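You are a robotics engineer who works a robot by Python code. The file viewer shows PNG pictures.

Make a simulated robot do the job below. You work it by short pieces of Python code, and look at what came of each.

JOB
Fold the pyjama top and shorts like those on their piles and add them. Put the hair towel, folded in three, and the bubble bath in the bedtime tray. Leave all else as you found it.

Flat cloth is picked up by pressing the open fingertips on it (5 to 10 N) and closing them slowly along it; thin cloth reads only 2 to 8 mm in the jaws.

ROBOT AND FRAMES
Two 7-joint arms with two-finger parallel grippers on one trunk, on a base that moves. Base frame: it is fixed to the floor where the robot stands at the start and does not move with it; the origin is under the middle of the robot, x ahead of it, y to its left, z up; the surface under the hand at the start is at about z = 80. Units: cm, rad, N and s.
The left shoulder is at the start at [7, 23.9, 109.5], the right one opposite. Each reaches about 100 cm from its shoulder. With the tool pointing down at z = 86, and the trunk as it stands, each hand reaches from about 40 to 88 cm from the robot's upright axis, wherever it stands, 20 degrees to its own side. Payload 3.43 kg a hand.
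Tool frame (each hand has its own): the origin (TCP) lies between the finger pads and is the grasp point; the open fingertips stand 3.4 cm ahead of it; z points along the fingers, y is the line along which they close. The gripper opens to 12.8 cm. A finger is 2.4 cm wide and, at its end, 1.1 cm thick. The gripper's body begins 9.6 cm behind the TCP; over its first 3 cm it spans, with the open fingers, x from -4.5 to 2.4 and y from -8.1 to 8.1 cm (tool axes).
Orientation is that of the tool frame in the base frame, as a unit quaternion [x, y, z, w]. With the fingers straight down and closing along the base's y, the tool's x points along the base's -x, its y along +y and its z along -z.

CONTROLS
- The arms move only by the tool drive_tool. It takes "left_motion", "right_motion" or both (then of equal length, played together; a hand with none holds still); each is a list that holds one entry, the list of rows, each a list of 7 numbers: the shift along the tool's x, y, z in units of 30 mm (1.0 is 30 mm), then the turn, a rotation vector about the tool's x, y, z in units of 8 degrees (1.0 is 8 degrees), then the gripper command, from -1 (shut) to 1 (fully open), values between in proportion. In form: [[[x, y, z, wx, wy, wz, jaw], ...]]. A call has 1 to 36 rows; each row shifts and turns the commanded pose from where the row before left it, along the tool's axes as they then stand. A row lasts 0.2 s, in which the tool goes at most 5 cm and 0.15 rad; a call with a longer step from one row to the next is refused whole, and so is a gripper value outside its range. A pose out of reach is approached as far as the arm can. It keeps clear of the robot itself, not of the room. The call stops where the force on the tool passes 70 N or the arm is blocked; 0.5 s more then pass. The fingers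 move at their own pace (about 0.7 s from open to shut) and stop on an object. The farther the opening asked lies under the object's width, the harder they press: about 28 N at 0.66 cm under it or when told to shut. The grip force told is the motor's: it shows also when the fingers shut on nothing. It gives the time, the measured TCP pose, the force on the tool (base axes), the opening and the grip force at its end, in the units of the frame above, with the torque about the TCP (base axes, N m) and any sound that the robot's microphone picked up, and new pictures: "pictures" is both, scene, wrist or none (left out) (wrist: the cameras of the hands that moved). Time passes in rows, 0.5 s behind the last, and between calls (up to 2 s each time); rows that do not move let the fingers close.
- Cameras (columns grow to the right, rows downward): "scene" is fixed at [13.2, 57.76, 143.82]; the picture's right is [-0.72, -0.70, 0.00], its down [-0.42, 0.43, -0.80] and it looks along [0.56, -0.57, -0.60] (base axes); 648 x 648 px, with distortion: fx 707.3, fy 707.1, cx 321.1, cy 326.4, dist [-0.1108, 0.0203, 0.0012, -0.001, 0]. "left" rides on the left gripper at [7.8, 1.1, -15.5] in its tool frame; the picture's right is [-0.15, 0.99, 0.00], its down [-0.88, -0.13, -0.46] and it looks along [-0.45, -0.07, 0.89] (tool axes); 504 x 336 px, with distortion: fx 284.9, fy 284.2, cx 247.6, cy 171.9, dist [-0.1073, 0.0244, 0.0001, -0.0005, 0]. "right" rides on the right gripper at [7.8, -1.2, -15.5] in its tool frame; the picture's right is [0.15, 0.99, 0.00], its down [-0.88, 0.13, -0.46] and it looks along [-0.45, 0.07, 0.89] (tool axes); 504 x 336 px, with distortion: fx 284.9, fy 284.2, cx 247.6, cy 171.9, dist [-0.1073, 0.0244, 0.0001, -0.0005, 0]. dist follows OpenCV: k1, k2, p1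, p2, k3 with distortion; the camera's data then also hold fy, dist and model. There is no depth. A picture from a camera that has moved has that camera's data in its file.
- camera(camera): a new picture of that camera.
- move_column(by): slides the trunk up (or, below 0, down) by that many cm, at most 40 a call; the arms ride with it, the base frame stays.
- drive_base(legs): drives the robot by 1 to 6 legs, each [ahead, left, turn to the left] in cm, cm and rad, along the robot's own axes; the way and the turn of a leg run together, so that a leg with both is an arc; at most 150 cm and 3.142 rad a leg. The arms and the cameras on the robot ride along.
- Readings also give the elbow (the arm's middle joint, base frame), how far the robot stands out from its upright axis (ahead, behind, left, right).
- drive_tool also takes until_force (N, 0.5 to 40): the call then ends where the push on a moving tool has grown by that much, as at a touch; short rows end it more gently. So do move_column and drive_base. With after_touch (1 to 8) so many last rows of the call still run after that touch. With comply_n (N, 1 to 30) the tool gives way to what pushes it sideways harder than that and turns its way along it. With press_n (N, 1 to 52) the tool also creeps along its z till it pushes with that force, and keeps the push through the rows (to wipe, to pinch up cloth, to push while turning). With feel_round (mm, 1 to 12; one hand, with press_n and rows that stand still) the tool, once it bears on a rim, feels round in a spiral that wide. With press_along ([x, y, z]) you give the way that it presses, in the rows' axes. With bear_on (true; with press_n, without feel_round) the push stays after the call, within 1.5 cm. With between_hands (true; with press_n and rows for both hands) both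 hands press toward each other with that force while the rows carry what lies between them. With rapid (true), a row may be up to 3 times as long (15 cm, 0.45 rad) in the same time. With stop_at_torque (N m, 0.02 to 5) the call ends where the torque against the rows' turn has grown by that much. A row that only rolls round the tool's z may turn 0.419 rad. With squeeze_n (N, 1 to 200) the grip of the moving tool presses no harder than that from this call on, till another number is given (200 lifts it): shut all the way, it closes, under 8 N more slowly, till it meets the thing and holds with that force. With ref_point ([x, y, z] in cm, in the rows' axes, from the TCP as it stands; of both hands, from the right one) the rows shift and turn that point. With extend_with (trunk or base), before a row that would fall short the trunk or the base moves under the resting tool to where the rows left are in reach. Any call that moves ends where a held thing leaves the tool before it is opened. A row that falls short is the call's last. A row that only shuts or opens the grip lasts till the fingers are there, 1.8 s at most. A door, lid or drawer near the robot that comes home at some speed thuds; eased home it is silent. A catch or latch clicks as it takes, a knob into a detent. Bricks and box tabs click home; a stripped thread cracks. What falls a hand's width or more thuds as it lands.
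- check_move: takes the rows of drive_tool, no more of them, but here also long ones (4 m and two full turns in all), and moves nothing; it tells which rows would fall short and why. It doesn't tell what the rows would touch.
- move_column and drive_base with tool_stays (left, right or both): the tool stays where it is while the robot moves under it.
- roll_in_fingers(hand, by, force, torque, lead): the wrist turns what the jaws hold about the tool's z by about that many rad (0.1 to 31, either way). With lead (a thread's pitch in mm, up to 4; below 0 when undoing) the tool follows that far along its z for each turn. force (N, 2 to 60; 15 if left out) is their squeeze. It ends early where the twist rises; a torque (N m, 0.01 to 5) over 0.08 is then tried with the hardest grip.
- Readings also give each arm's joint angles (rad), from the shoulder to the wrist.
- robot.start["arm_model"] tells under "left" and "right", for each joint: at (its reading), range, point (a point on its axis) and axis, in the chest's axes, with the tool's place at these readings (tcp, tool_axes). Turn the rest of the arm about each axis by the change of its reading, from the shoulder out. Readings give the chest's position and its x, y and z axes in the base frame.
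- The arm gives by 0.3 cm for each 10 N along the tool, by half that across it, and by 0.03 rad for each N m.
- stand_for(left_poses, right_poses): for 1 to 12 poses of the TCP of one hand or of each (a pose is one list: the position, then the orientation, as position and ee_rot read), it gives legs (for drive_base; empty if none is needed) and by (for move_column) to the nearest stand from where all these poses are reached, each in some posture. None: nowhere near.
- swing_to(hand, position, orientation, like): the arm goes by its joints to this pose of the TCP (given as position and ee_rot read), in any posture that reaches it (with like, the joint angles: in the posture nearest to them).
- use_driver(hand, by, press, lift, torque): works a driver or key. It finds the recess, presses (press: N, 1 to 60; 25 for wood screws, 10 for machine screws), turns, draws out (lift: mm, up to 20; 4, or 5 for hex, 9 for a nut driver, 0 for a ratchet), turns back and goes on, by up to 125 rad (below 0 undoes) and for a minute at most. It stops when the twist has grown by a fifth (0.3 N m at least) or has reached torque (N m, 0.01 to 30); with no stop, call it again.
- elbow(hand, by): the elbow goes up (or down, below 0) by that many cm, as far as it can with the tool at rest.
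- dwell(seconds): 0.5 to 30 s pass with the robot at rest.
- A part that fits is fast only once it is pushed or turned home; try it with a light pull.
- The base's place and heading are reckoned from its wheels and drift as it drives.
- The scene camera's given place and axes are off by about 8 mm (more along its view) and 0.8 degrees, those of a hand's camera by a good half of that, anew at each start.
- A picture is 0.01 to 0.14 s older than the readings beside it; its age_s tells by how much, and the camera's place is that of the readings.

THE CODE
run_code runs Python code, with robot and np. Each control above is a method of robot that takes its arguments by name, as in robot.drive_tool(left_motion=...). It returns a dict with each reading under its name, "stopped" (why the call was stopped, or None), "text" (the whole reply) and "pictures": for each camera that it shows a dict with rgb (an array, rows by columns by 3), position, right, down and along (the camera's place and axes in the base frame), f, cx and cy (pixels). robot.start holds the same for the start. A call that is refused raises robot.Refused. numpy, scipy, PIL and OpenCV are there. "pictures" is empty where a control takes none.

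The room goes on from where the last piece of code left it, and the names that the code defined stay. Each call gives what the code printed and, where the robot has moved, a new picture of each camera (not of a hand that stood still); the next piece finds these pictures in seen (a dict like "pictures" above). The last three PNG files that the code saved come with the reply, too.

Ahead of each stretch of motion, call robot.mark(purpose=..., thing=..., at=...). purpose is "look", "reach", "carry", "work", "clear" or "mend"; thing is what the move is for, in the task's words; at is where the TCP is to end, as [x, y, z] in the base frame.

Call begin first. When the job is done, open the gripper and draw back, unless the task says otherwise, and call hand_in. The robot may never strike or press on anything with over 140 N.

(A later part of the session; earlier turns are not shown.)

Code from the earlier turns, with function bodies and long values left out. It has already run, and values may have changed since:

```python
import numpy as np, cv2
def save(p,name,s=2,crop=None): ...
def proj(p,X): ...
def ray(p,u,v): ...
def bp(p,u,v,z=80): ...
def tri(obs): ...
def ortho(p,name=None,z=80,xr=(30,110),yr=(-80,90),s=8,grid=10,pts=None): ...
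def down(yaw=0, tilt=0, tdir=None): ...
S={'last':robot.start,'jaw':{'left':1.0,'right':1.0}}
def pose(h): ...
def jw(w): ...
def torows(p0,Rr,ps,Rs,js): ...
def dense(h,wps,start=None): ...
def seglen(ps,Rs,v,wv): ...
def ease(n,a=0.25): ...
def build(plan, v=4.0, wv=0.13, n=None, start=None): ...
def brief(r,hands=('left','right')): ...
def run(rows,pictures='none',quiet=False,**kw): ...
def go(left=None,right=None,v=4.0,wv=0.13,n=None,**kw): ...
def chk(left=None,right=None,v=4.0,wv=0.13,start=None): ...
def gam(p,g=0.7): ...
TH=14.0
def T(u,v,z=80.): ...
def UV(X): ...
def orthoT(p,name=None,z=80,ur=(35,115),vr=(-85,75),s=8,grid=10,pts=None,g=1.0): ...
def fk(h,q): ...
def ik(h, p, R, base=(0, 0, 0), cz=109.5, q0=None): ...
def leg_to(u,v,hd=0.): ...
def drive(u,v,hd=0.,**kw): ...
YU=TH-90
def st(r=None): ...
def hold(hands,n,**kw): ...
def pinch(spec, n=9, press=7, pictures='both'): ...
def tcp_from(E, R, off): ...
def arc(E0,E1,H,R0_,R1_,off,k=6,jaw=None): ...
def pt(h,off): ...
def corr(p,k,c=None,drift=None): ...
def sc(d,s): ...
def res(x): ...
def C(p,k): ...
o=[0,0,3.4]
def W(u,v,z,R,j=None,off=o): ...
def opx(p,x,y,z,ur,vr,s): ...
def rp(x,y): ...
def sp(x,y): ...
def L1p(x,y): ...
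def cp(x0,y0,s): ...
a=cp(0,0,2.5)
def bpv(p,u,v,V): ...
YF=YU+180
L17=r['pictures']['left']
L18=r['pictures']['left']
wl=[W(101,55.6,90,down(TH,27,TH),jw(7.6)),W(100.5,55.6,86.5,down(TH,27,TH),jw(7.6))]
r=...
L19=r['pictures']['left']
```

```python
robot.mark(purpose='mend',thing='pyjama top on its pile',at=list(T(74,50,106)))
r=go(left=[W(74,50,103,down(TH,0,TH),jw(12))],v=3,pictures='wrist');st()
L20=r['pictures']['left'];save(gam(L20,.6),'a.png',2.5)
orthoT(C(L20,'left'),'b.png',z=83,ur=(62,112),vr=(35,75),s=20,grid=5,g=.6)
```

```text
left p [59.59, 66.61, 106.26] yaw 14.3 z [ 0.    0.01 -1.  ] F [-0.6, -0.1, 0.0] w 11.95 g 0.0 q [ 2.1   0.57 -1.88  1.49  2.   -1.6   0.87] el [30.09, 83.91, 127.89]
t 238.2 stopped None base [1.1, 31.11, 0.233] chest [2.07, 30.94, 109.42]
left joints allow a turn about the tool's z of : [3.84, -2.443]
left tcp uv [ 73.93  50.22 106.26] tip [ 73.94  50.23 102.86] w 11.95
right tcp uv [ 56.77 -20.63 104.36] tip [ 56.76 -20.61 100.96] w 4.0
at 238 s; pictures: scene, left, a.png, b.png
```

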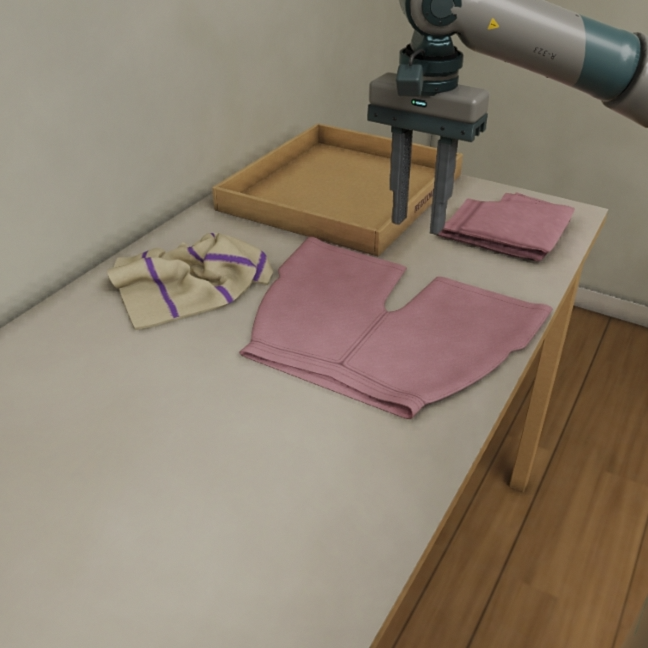

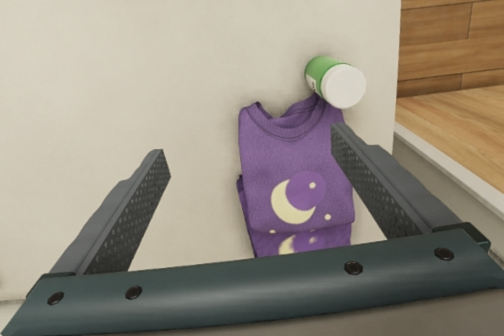

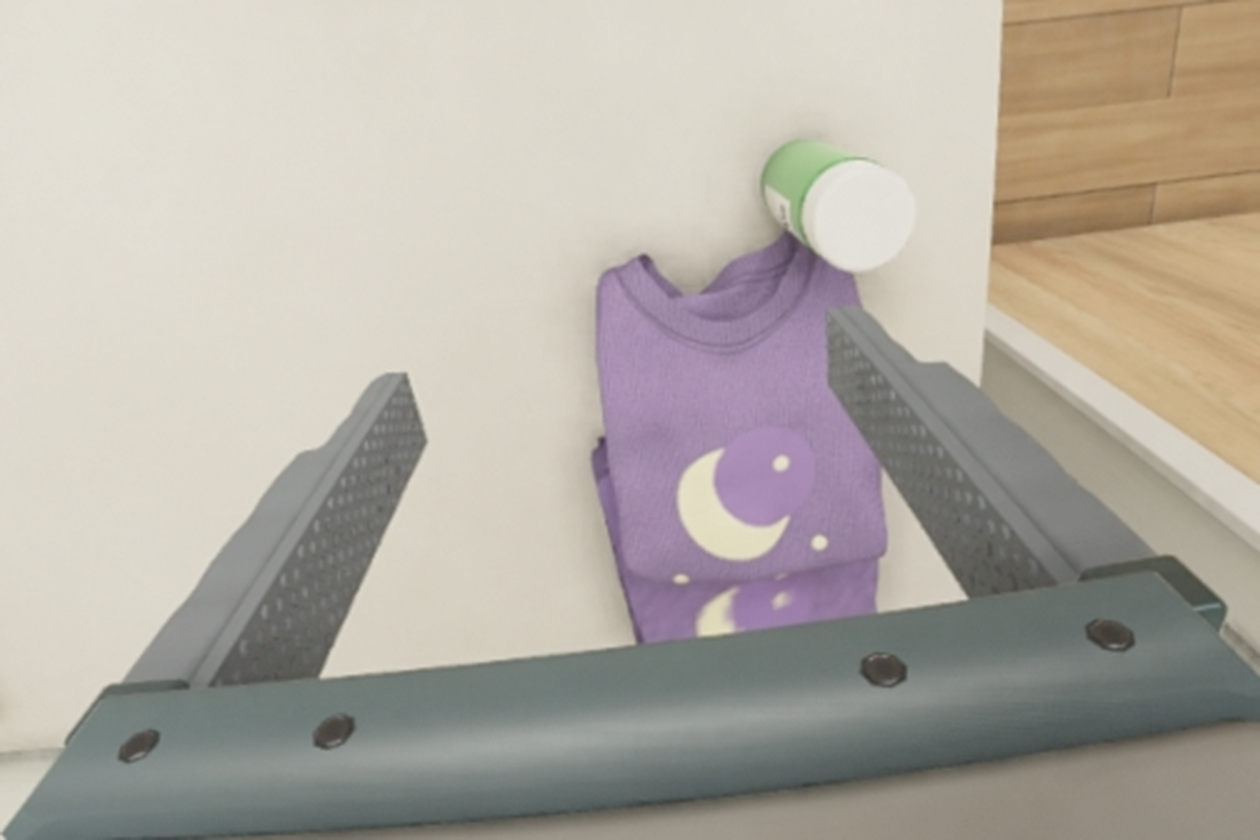

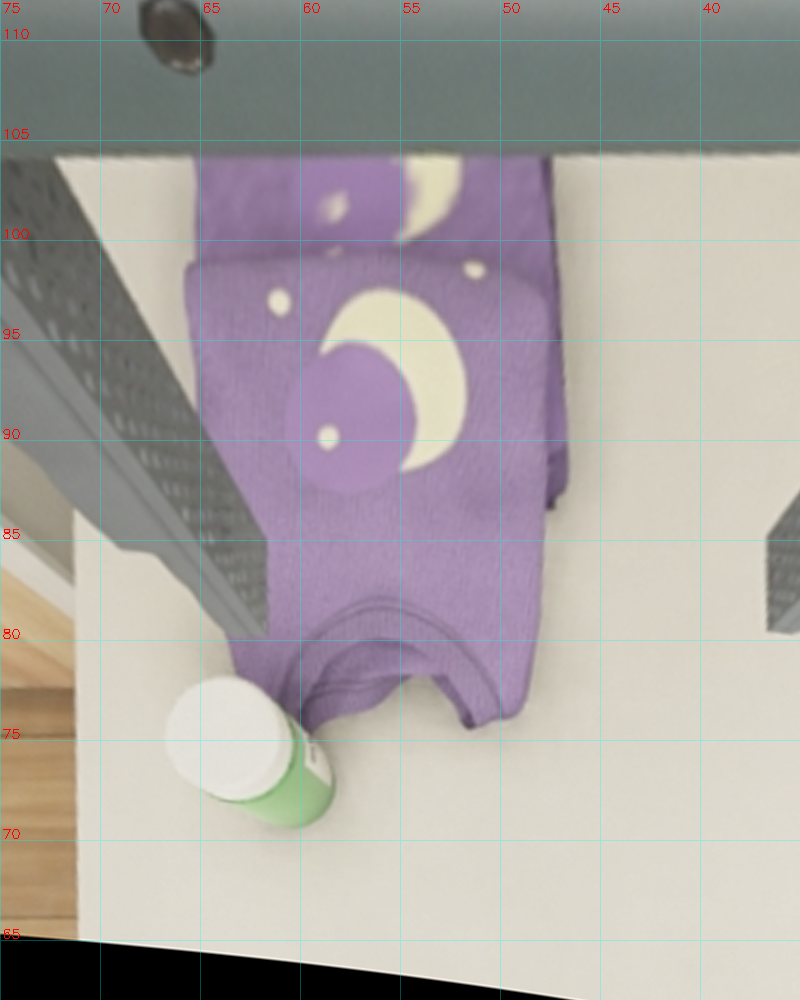

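```python
robot.mark(purpose='mend',thing='pyjama top on its pile',at=list(T(94.5,56.3,88)))
r=drive(21,30);st()
wl=[W(94,56.3,94,down(YU),jw(5.5))]
c=chk(left=wl)
r=go(left=wl,wv=.14,pictures='wrist');st()
L21=r['pictures']['left'];save(gam(L21,.6),'a.png',2.5)
orthoT(C(L21,'left'),'b.png',z=85.5,ur=(70,115),vr=(35,75),s=20,grid=5,g=.6)
```

```text
left p [71.08, 70.29, 106.53] yaw 14.9 z [ 0.    0.01 -1.  ] F [0.2, 0.4, -0.2] w 11.95 g 0.1 q [ 2.1   0.57 -1.88  1.49  2.   -1.6   0.87] el [41.39, 86.91, 127.82]
right p [72.13, -2.33, 104.4] yaw -75.5 z [ 0.  0. -1.] F [0.2, 0.2, 0.3] w 4.0 g 0.1 q [ 2.14  1.31 -1.74  1.86 -1.32  1.89 -1.  ] el [47.96, -23.32, 116.54]
t 240.2 stopped None base [13.34, 34.02, 0.248] chest [13.83, 34.16, 109.37]
base uv [21.17 29.78  0.  ] 0.20935331924441591 [70.2, 29.9, 52.5, 72.0]
left tcp uv [ 85.97  51.01 106.53] tip [ 85.98  51.03 103.13] w 11.95
right tcp uv [ 69.42 -19.71 104.4 ] tip [ 69.43 -19.71 101.  ] w 4.0
every row is in reach
left p [77.46, 77.2, 97.34] yaw -76.0 z [-0. -0. -1.] F [-0.2, 0.1, -0.5] w 5.56 g 0.0 q [ 1.84  0.56 -1.76  1.23  1.8  -1.61 -0.92] el [45.08, 87.43, 118.96]
t 243.8 stopped None base [13.33, 34.02, 0.248] chest [13.89, 34.04, 109.44]
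left joints allow a turn about the tool's z of : [2.094, -4.014]
left tcp uv [93.84 56.17 97.34] tip [93.83 56.17 93.94] w 5.56
right tcp uv [ 69.43 -19.81 104.13] tip [ 69.43 -19.8  100.73] w 4.0
at 244 s; pictures: scene, right, left, a.png, b.png
```

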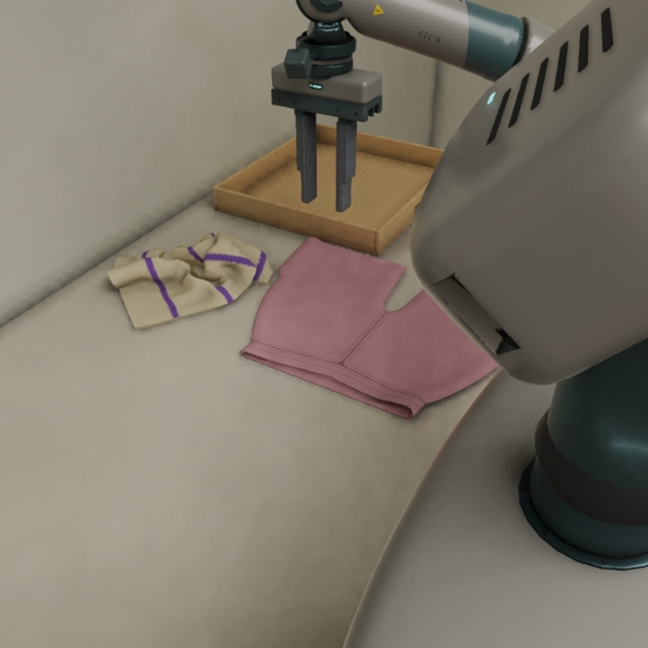

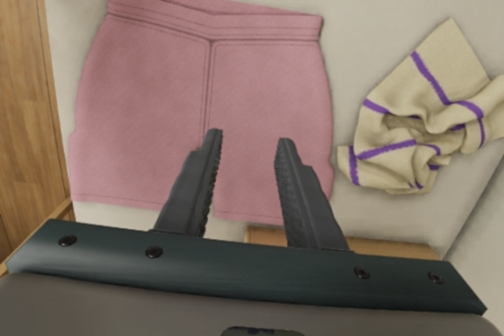

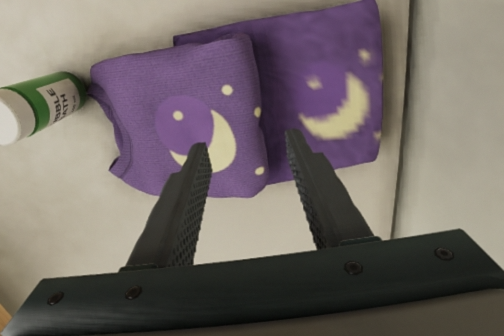

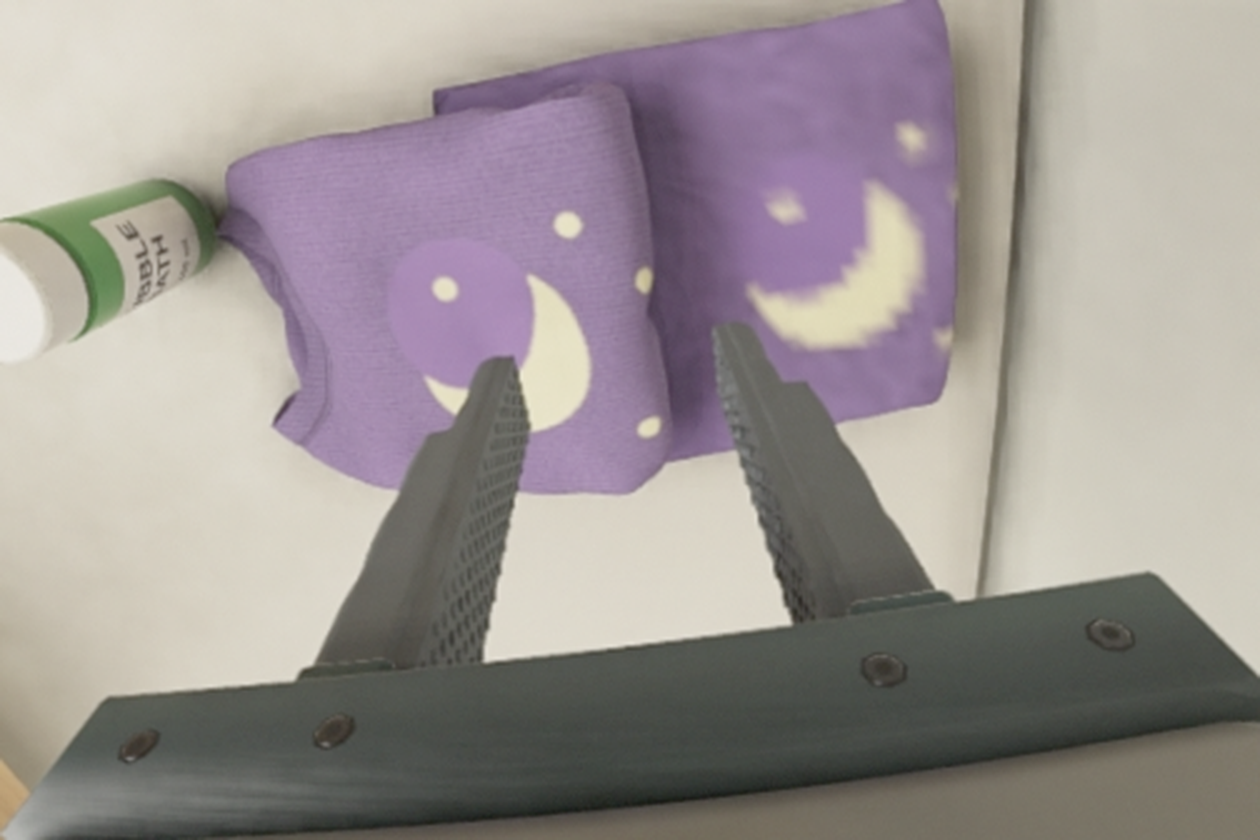

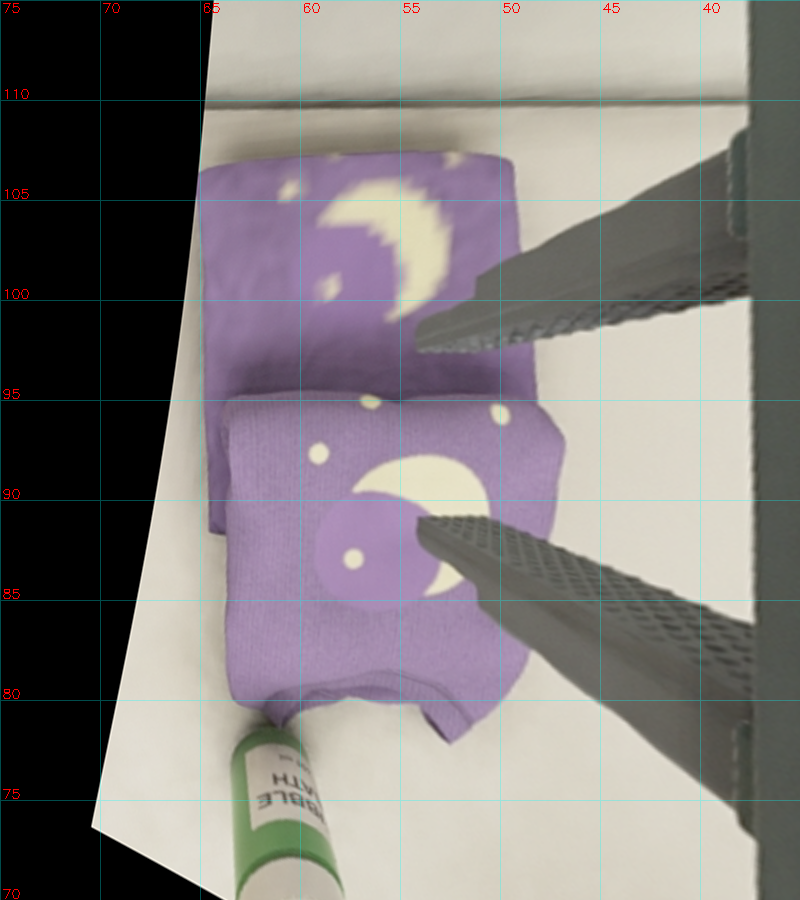

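```python
A=C(L19,'left');B=C(L20,'left');D=C(L21,'left')
for n_,x,y,z in [('star',(677,230),(781,463),(446,290)),('dot2',(732,342),(819,542),(568,224)),('dot3',(556,396),(681,579),(650,427)),('pile star',(703,441),(781,600),(786,207))]:
    print(n_,UV(tri([(A,*a(*x)),(B,*a(*y))])[0]),UV(tri([(A,*a(*x)),(B,*a(*y)),(D,*a(*z))])[0]),np.round(tri([(A,*a(*x)),(B,*a(*y)),(D,*a(*z))])[1],2))
print(UV(bp(D,*a(786,207),83.2)),UV(bp(D,*a(955,280),82.8)),UV(bp(D,*a(435,92),83)),UV(bp(D,*a(935,2),83)),UV(bp(D,*a(940,402),83)))
print('fold corners',UV(bp(D,*a(620,88),87)),UV(bp(D,*a(650,480),87)))
```

```text
star [87.46 57.75 87.38] [87.56 57.75 87.19] [0.04 0.05 0.06]
dot2 [92.51 59.6  88.57] [92.63 59.63 88.38] [0.03 0.03 0.01]
dot3 [94.24 51.26 88.2 ] [94.4  51.25 87.96] [0.04 0.03 0.02]
pile star [100.46  58.1   84.29] [101.04  58.19  83.57] [0.12 0.09 0.03]
[101.15  58.11  83.2 ] [108.63  53.89  82.8 ] [87.9  64.54 83.  ] [107.35  65.13  83.  ] [108.18  48.    83.  ]
fold corners [95.02 63.63 87.  ] [94.07 48.24 87.  ]
at 244 s; pictures: none, as the robot has not moved
```

```python
r=go(left=[W(93.8,56.3,88,down(YU),jw(5.2)),W(93.8,56.3,84.9,down(YU),jw(5.2))],v=2,until_force=3,pictures='wrist');st()
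save(gam(r['pictures']['left'],.6),'b.png',2.5)
r=run({'left':[[0,-0.075,0,0,0,0,jw(w)] for w in (4.6,4,3.4,2.8,2.2,1.6,1.0)]+[[0,0,0,0,0,0,-1]]*3},pictures='wrist');st()
save(gam(r['pictures']['left'],.6),'a.png',2.5)
```

```text
left p [77.54, 77.39, 88.75] yaw -75.9 z [-0.  0. -1.] F [0.1, -1.1, 2.7] w 5.24 g 0.1 q [ 1.74  0.58 -1.8   1.28  1.75 -1.48 -0.9 ] el [45.14, 88.45, 115.05]
t 248.3 stopped stopped in row 7 (left hand): the force on the tool changed by as much as was asked; the commanded pose now lies on the row's line, as far along as the tool got base [13.33, 34.02, 0.248] chest [13.89, 34.24, 109.5]
left joints allow a turn about the tool's z of : [2.094, -4.014]
stopped in row 7 (left hand) : the force on the tool changed by as much as was asked; the commanded pose now lies on the row's line, as far along as the tool got
left tcp uv [93.96 56.33 88.75] tip [93.95 56.34 85.35] w 5.24
right tcp uv [ 69.42 -19.79 104.13] tip [ 69.42 -19.79 100.73] w 4.0
left p [75.96, 77.15, 88.83] yaw -75.8 z [ 0.01  0.   -1.  ] F [0.1, 0.9, 3.1] w 0.75 g 26.6 q [ 1.75  0.61 -1.8   1.36  1.73 -1.47 -0.85] el [43.78, 89.72, 115.61]
t 250.9 stopped None base [13.33, 34.02, 0.248] chest [13.88, 34.24, 109.5]
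left_mean force : [0.59, -0.08, 2.86]
right_mean force : [-0.23, -0.06, 0.17]
left joints allow a turn about the tool's z of : [2.094, -3.84]
left tcp uv [92.37 56.48 88.83] tip [92.39 56.49 85.43] w 0.75
right tcp uv [ 69.41 -19.81 104.14] tip [ 69.41 -19.81 100.74] w 4.0
at 251 s; pictures: scene, left, b.png, a.png
```

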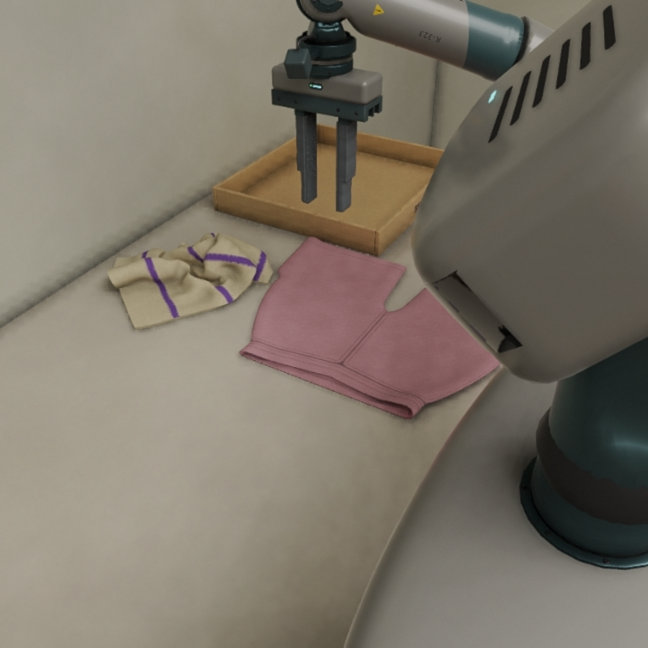

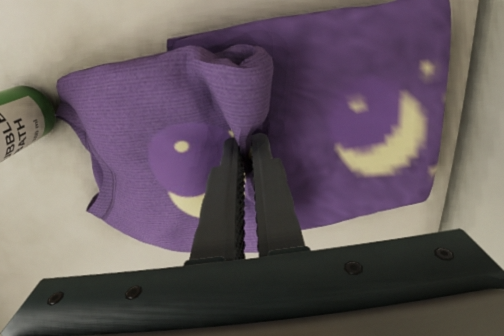

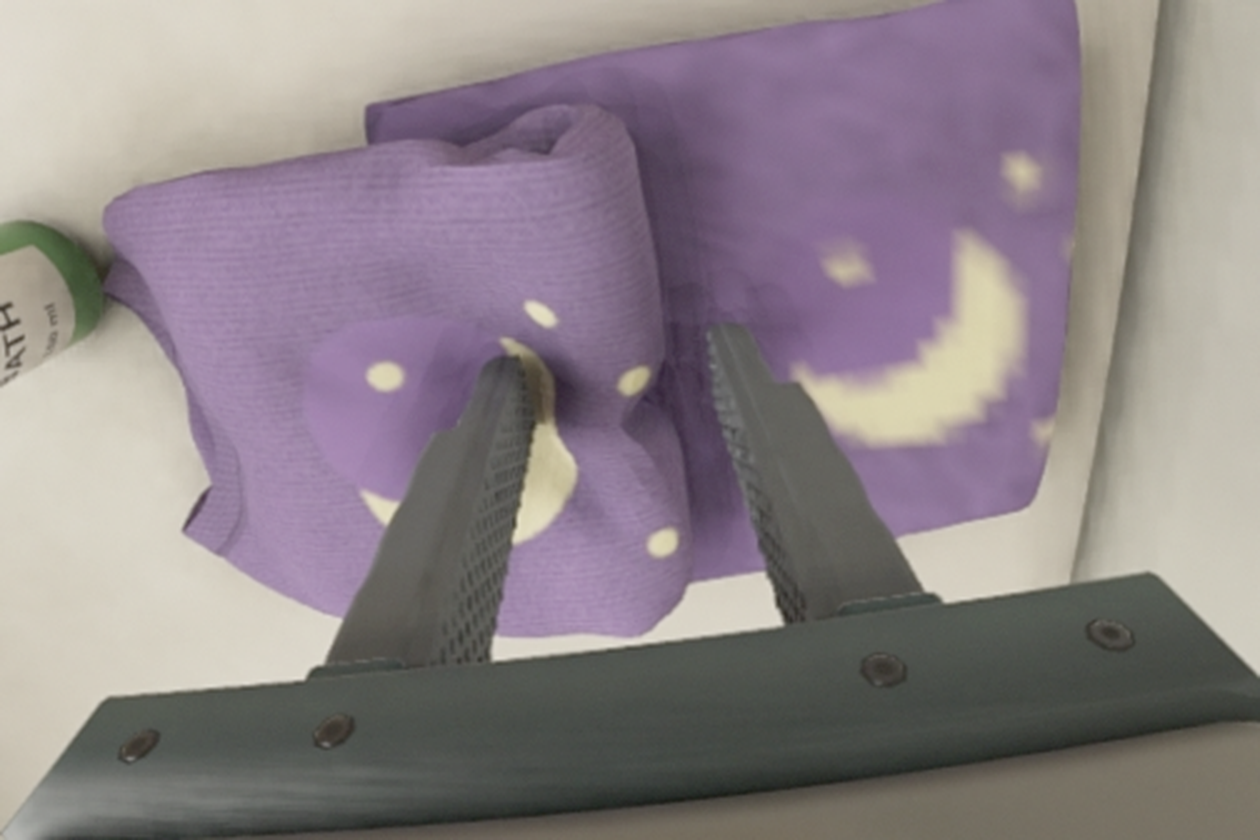

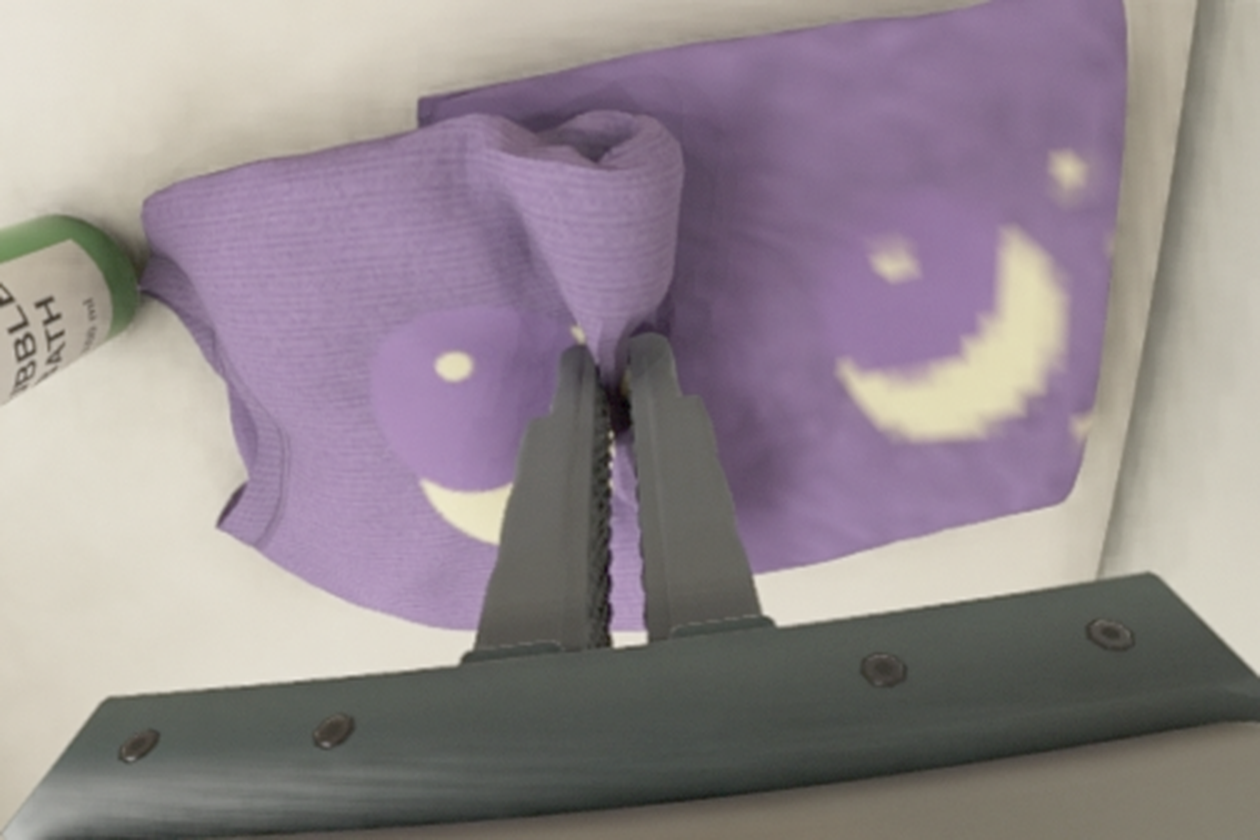

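```python
r=robot.camera(camera='left')
print(r.keys())
st()
```

```text
dict_keys(['stopped', 'text', 'taken', 'pictures'])
left tcp uv [92.37 56.48 88.83] tip [92.39 56.49 85.43] w 0.75
right tcp uv [ 69.41 -19.81 104.14] tip [ 69.41 -19.81 100.74] w 4.0
at 251 s; pictures: none, as the robot has not moved
```

```python
pl=r['pictures']['left']
save(gam(pl,0.8),'a.png',2.5)
ps=robot.camera(camera='scene')['pictures']['scene']
save(ps,'b.png',1.5)
print(S['last']['left_contact_force'],S['last']['left_joint angles'],S['last']['chest position'],S['jaw'])
```

```text
[0.1, 0.9, 3.1] [1.747, 0.614, -1.801, 1.361, 1.731, -1.47, -0.848] [13.88, 34.24, 109.5] {'left': -1, 'right': -0.375}
at 251 s; pictures: a.png, b.png
```

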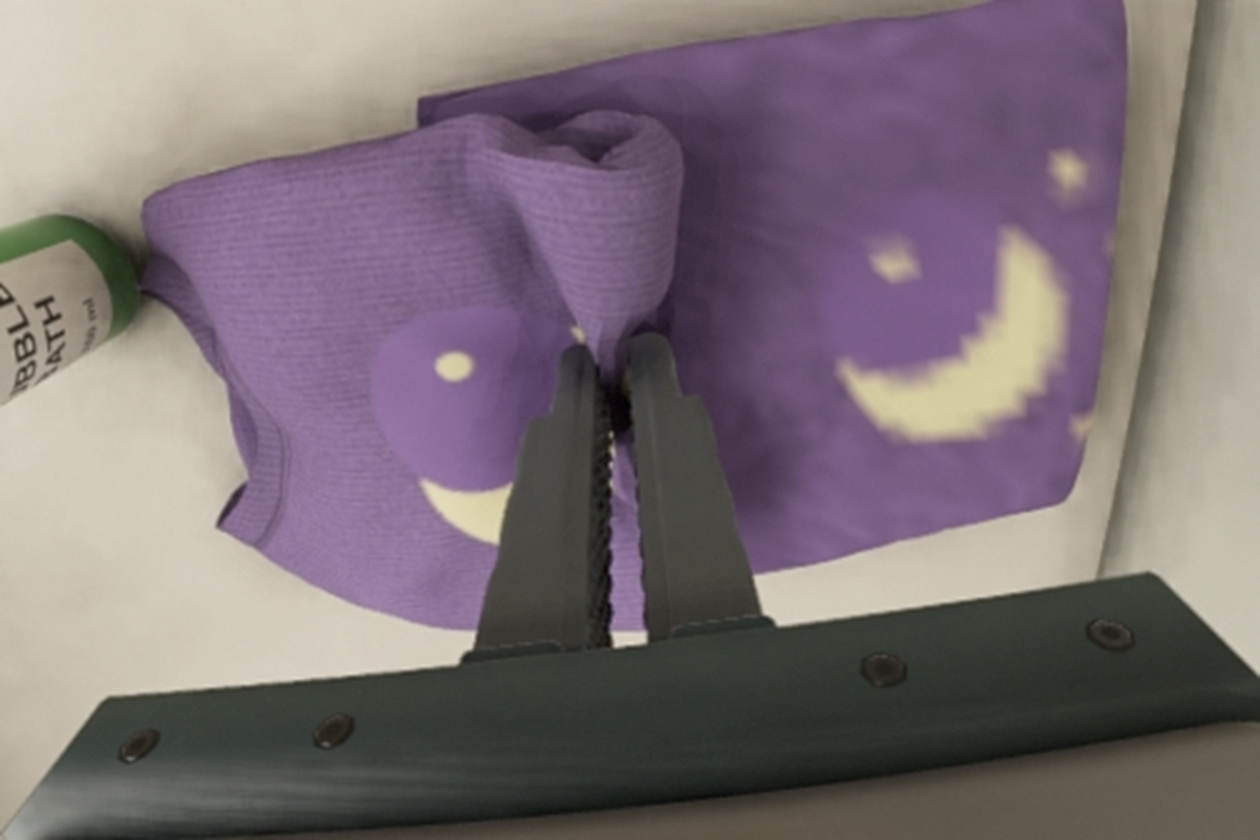

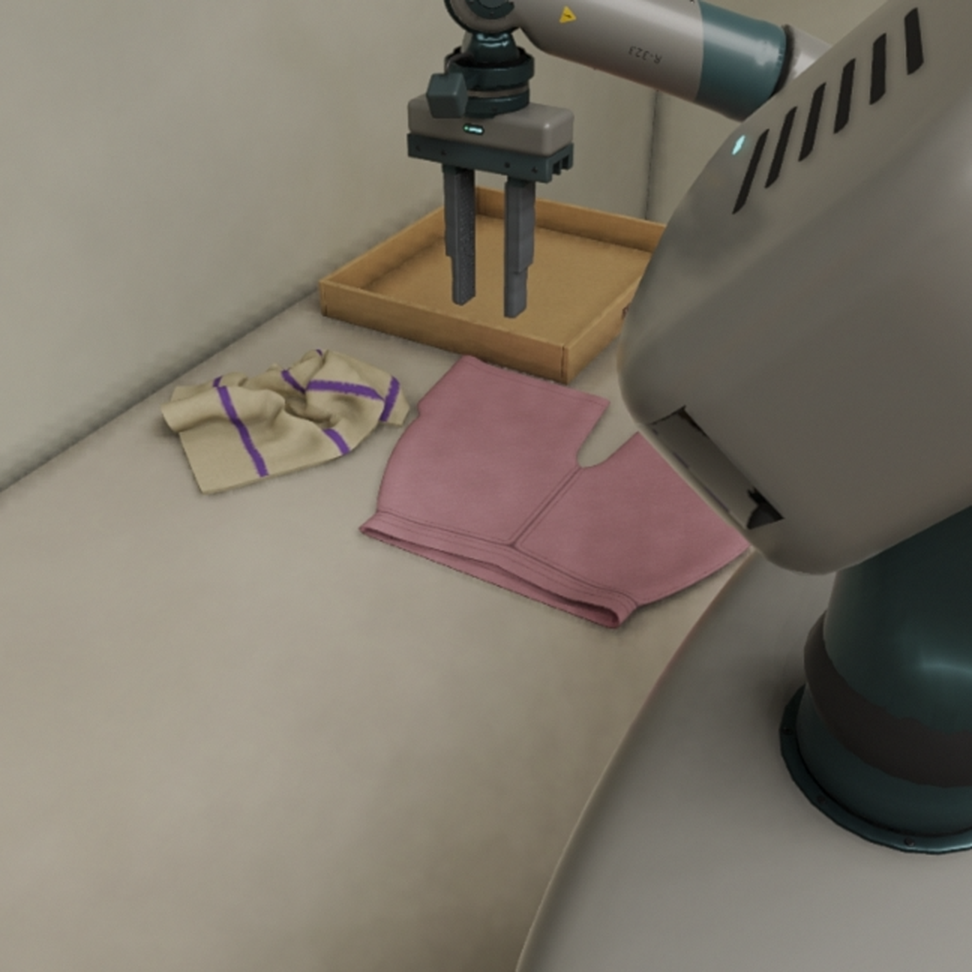

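```python
robot.mark(purpose='mend',thing='pyjama top',at=[float(x) for x in T(90.5,56.5,106.4)])
R=down(YU)
wp=[W(93.5,56.5,91,R),W(93,56.5,98,R),W(90.5,56.5,103,R)]
chk(left=wp)
r=go(left=wp,v=2.0,pictures='both');st()
p1=C(r['pictures']['left'],'left');save(gam(p1,0.8),'a.png',2.5)
```

```text
every row is in reach
left p [74.37, 76.65, 106.26] yaw -76.4 z [-0. -0. -1.] F [1.0, 0.1, -1.4] w 0.7 g 25.7 q [ 1.97  0.59 -1.73  1.28  1.87 -1.73 -0.89] el [42.6, 87.73, 123.82]
t 253.8 stopped None base [13.33, 34.02, 0.248] chest [13.9, 34.25, 109.54]
left joints allow a turn about the tool's z of : [2.094, -4.189]
left tcp uv [ 90.7   56.38 106.26] tip [ 90.69  56.38 102.86] w 0.7
right tcp uv [ 69.43 -19.8  104.14] tip [ 69.43 -19.79 100.74] w 4.0
at 254 s; pictures: scene, left, a.png
```

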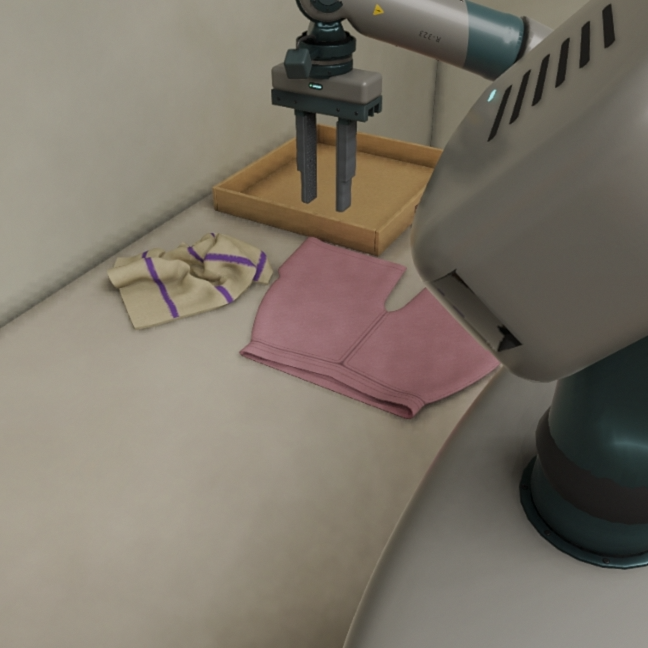

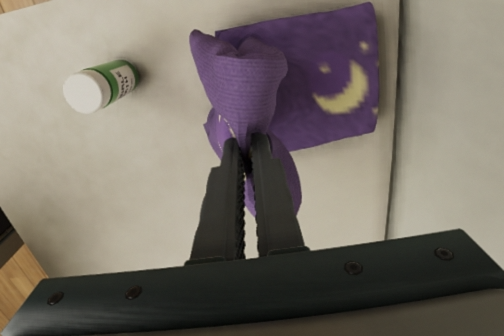

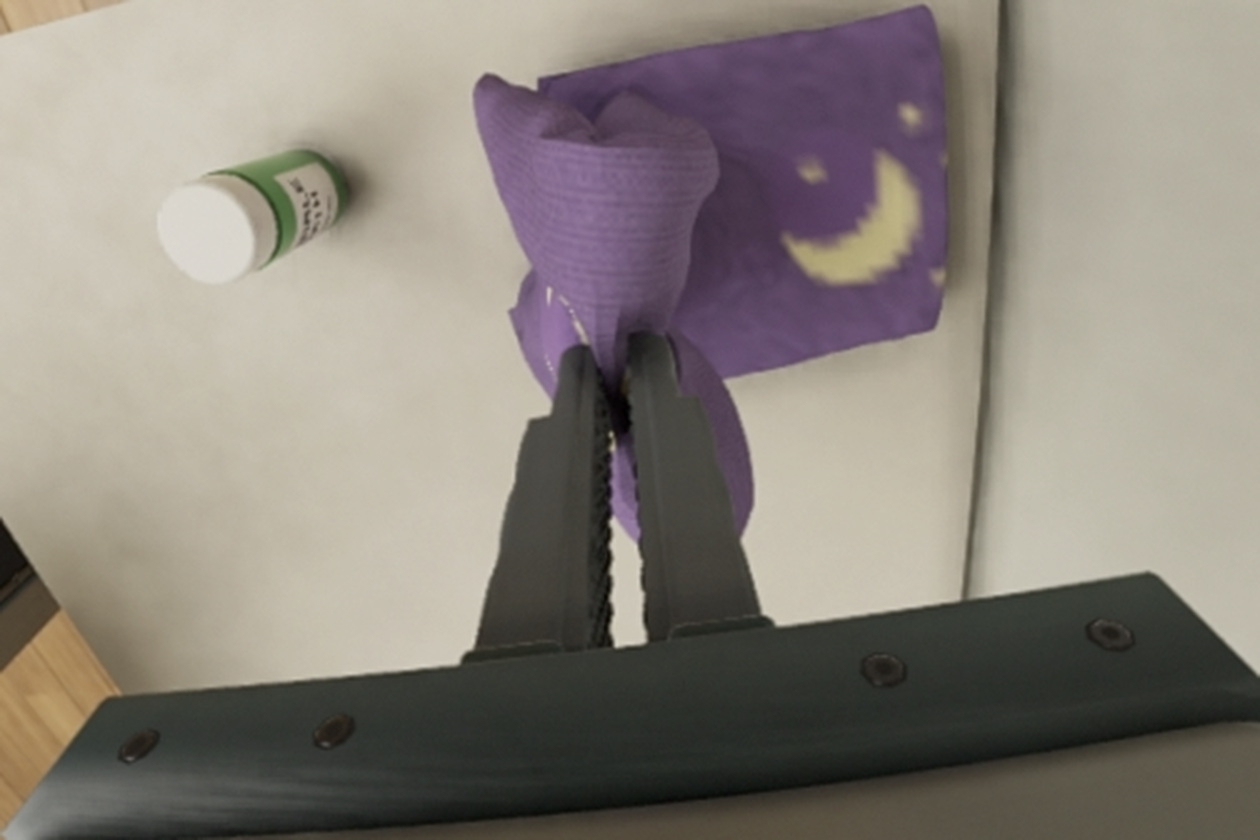

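```python
a=cp(0,0,2.5)
g=UV(pt('left',o))
for nm,px in dict(corner=(485,75),collar=(512,312),pile_nl=(540,77),pile_fl=(930,6),pile_fr=(938,327)).items():
    print(nm)
    for z in (81,83,85,87,90):
        q=UV(bp(p1,*a(*px),z)); print('  ',q,'dist grip %.1f'%np.linalg.norm(q-g))
p0=C(pl,'left')
g0=np.array([92.39,56.49,85.43])
for nm,px in dict(corner=(145,205),collar=(218,525),shoulder=(140,288)).items():
    for z in (80.5,82):
        q=UV(bp(p0,*a(*px),z)); print(nm,q,'dist grip %.1f'%np.linalg.norm(q-g0))
save(gam(p1,0.7),'a.png',6,(170,0,330,230))
```

```text
corner
   [85.1  65.26 81.  ] dist grip 24.2
   [85.43 65.22 83.  ] dist grip 22.4
   [85.76 65.17 85.  ] dist grip 20.5
   [86.09 65.13 87.  ] dist grip 18.7
   [86.58 65.06 90.  ] dist grip 16.1
collar
   [83.75 52.21 81.  ] dist grip 23.3
   [84.14 52.8  83.  ] dist grip 21.2
   [84.54 53.39 85.  ] dist grip 19.1
   [84.93 53.99 87.  ] dist grip 17.0
   [85.53 54.88 90.  ] dist grip 13.9
pile_nl
   [87.94 64.69 81.  ] dist grip 23.5
   [88.13 64.67 83.  ] dist grip 21.7
   [88.32 64.66 85.  ] dist grip 19.8
   [88.51 64.64 87.  ] dist grip 18.0
   [88.79 64.62 90.  ] dist grip 15.4
pile_fl
   [108.55  65.36  81.  ] dist grip 29.6
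   [107.73  65.31  83.  ] dist grip 27.7
   [106.91  65.27  85.  ] dist grip 25.7
   [106.09  65.22  87.  ] dist grip 23.8
   [104.87  65.14  90.  ] dist grip 21.1
pile_fr
   [109.42  47.39  81.  ] dist grip 30.2
   [108.56  48.22  83.  ] dist grip 27.9
   [107.7   49.05  85.  ] dist grip 25.7
   [106.84  49.88  87.  ] dist grip 23.6
   [105.55  51.12  90.  ] dist grip 20.3
corner [77.19 62.93 80.5 ] dist grip 17.2
corner [78.19 63.02 82.  ] dist grip 16.0
collar [74.62 50.08 80.5 ] dist grip 19.5
collar [75.78 50.96 82.  ] dist grip 17.8
shoulder [75.78 60.22 80.5 ] dist grip 17.7
shoulder [76.87 60.47 82.  ] dist grip 16.4
at 254 s; pictures: a.png
```

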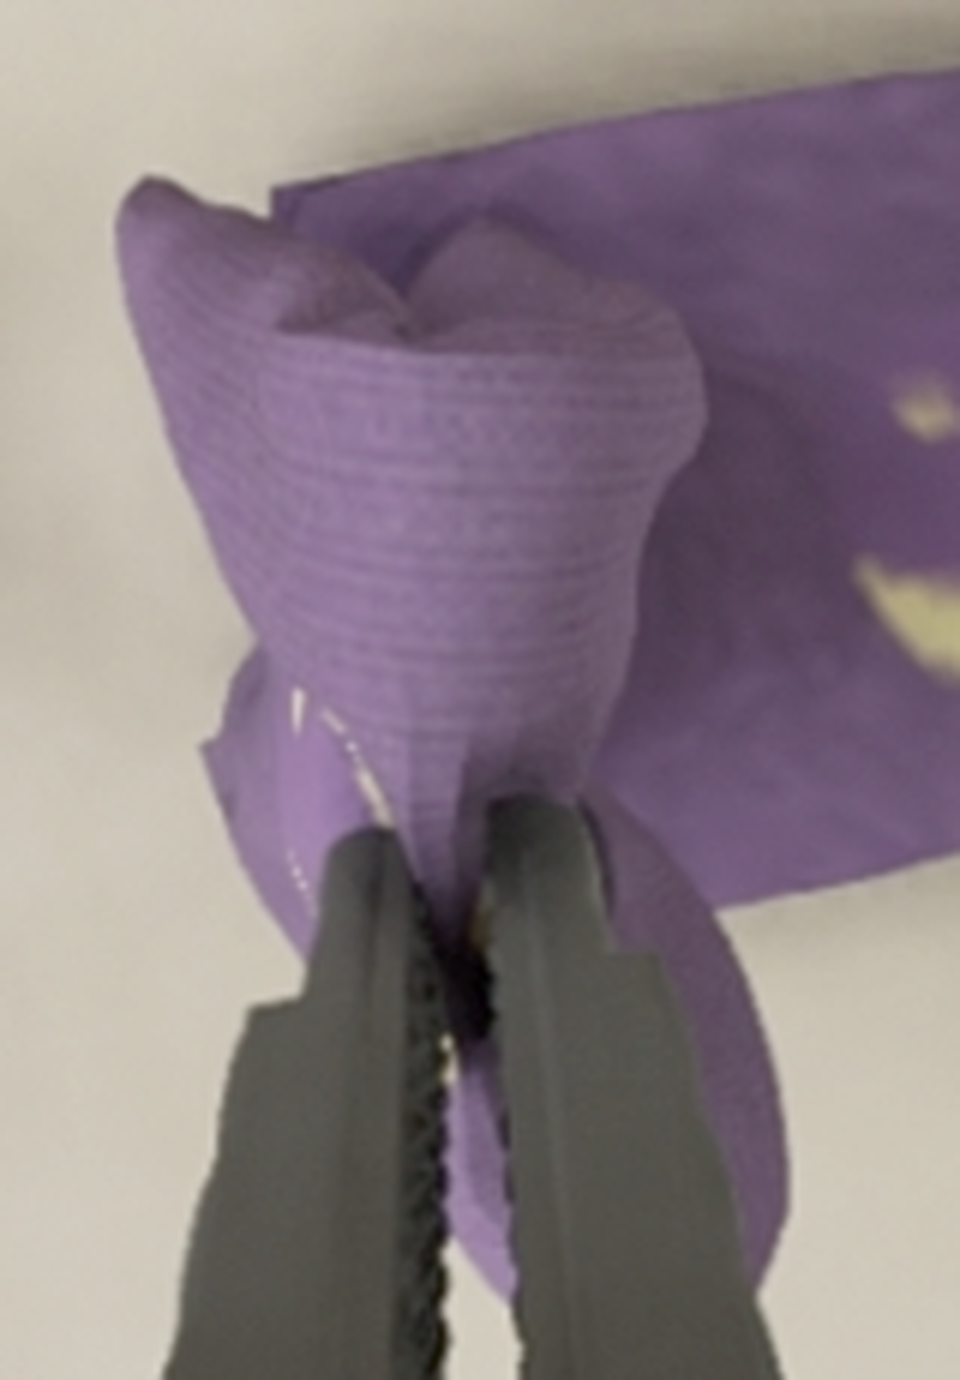

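```python
for tl,uu,vv,zz in ((80,88,18,98),(80,85,15,98),(75,88,20,98)):
    R=down(YU,tl,TH+90)
    print(R.apply([0,0,1]).round(2),R.apply([1,0,0]).round(2))
    wp=[W(uu,vv,zz,R,jw(12))]
    print(ik('right',wp[0][0],R,base=(21.2,29.8,0),q0=S['last']['right_joint angles']))
    chk(right=wp)
print(S['last']['right_joint angles'])
```

```text
[-0.24  0.96 -0.17] [-0.04  0.17  0.98]
(0.0, array([ 1.19,  0.82, -1.13,  1.45, -0.55,  1.06, -1.32]))
every row is in reach
[-0.24  0.96 -0.17] [-0.04  0.17  0.98]
(0.0, array([ 1.18,  0.92, -1.15,  1.54, -0.49,  1.05, -1.35]))
every row is in reach
[-0.23  0.94 -0.26] [-0.06  0.25  0.97]
(0.0, array([ 1.22,  0.79, -1.12,  1.48, -0.68,  1.05, -1.2 ]))
every row is in reach
[2.142, 1.311, -1.744, 1.857, -1.318, 1.89, -0.998]
at 255 s; pictures: scene
```

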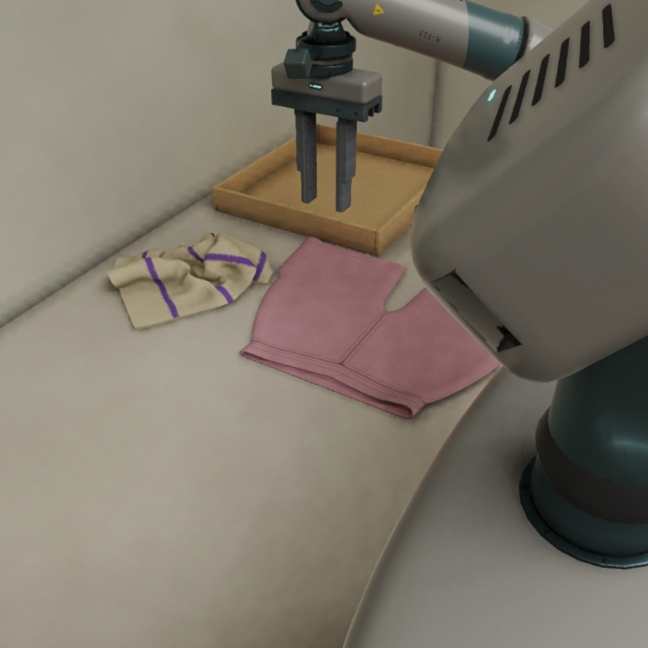

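```python
R=down(YU,78,TH+90)
wp=[W(93,28,95,R,jw(12.5))]
chk(right=wp)
robot.mark(purpose='look',thing='pyjama top over its pile',at=[float(x) for x in wp[-1][0]])
r=go(right=wp,v=4.5,pictures='wrist');st()
p2=C(r['pictures']['right'],'right');save(gam(p2,0.8),'a.png',2.5)
```

```text
every row is in reach
right p [84.51, 46.36, 95.85] yaw -76.2 z [-0.23  0.95 -0.22] F [-0.4, 0.0, -0.1] w 12.36 g 0.0 q [ 1.34  0.63 -1.37  1.31 -0.48  0.93 -1.4 ] el [66.57, -0.59, 101.84]
t 259.0 stopped None base [13.33, 34.02, 0.248] chest [13.88, 34.29, 109.65]
right joints allow a turn about the tool's z of : [5.236, -1.92]
left tcp uv [ 90.69  56.59 106.06] tip [ 90.69  56.58 102.66] w 0.7
right tcp uv [93.22 24.54 95.85] tip [93.22 27.86 95.11] w 12.36
at 259 s; pictures: scene, right, a.png
```

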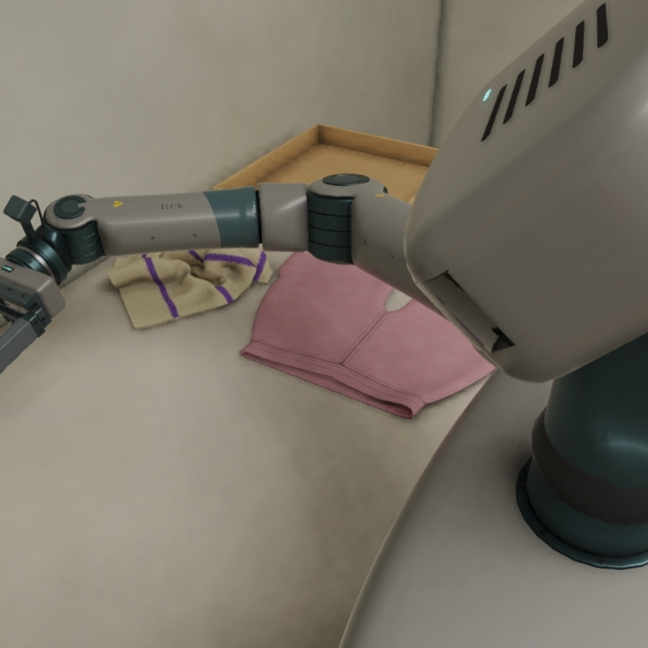

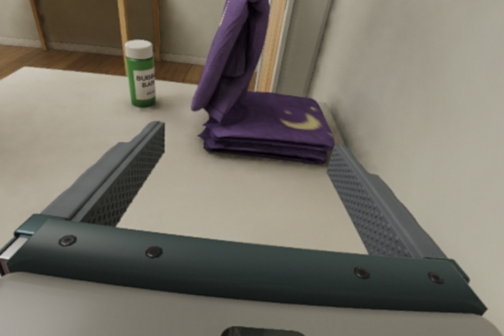

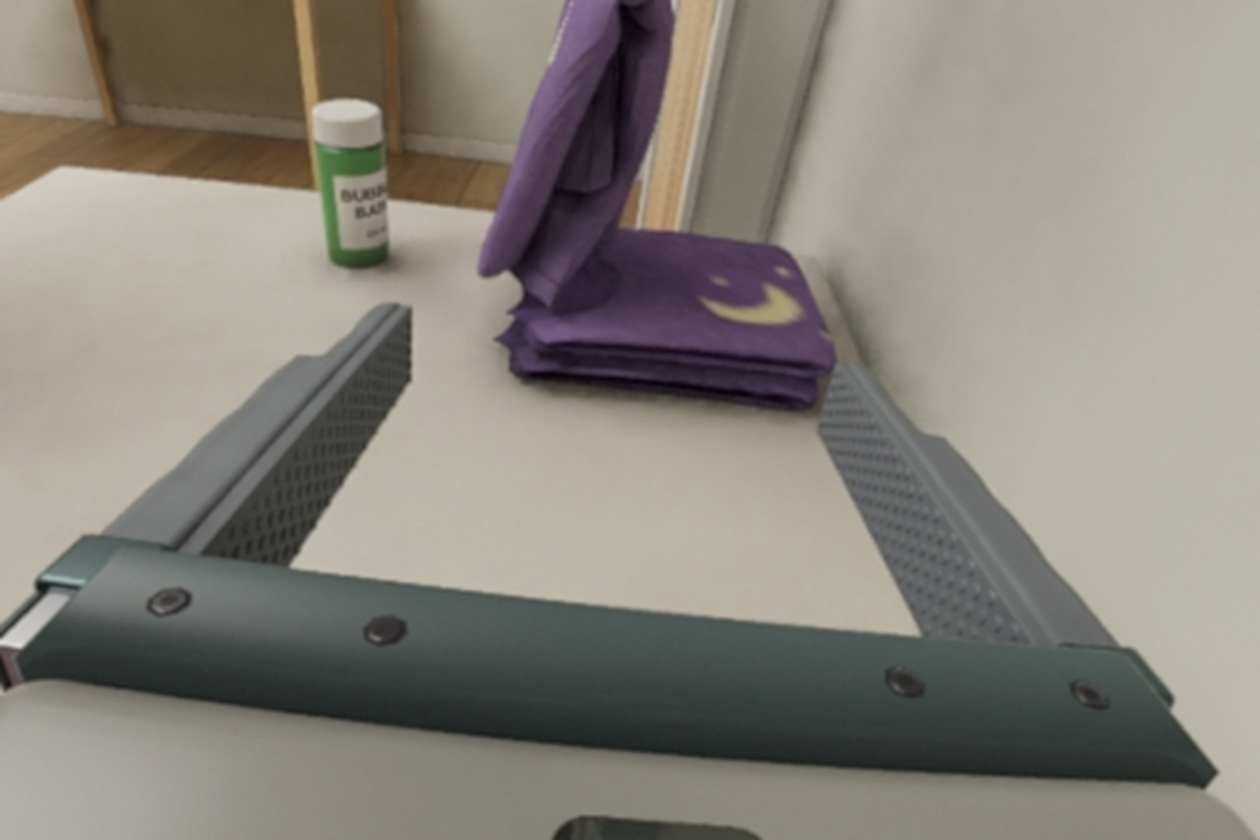

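```python
save(gam(p2,0.6),'a.png',7,(180,0,340,170))
def bpv(p,x,y,v):
    d=ray(p,x,y);n=T(0,1,0);t=(v-p['position']@n)/(d@n);return UV(p['position']+t*d)
a=cp(0,0,2.5)
for nm,px in dict(collarcorner=(483,272),hem=(552,305),sleeve=(600,190),pile_n=(538,345),pile_f=(833,358),pile_bot=(520,378),pile_botf=(810,408)).items():
    print(nm,[bpv(p2,*a(*px),v) for v in (47.5,49,51)])
```

```text
collarcorner [array([86.08, 47.5 , 87.2 ]), array([85.82, 49.  , 86.39]), array([85.48, 51.  , 85.31])]
hem [array([90.17, 47.5 , 85.64]), array([90.08, 49.  , 84.76]), array([89.96, 51.  , 83.6 ])]
sleeve [array([92.11, 47.5 , 92.94]), array([92.1 , 49.  , 92.37]), array([92.09, 51.  , 91.61])]
pile_n [array([89.54, 47.5 , 82.73]), array([89.43, 49.  , 81.74]), array([89.28, 51.  , 80.42])]
pile_f [array([107.53,  47.5 ,  84.68]), array([108.15,  49.  ,  83.77]), array([108.98,  51.  ,  82.55])]
pile_bot [array([88.58, 47.5 , 80.08]), array([88.42, 49.  , 78.98]), array([88.22, 51.  , 77.51])]
pile_botf [array([107.3,  47.5,  80.7]), array([107.91,  49.  ,  79.63]), array([108.73,  51.  ,  78.19])]
at 259 s; pictures: a.png
```

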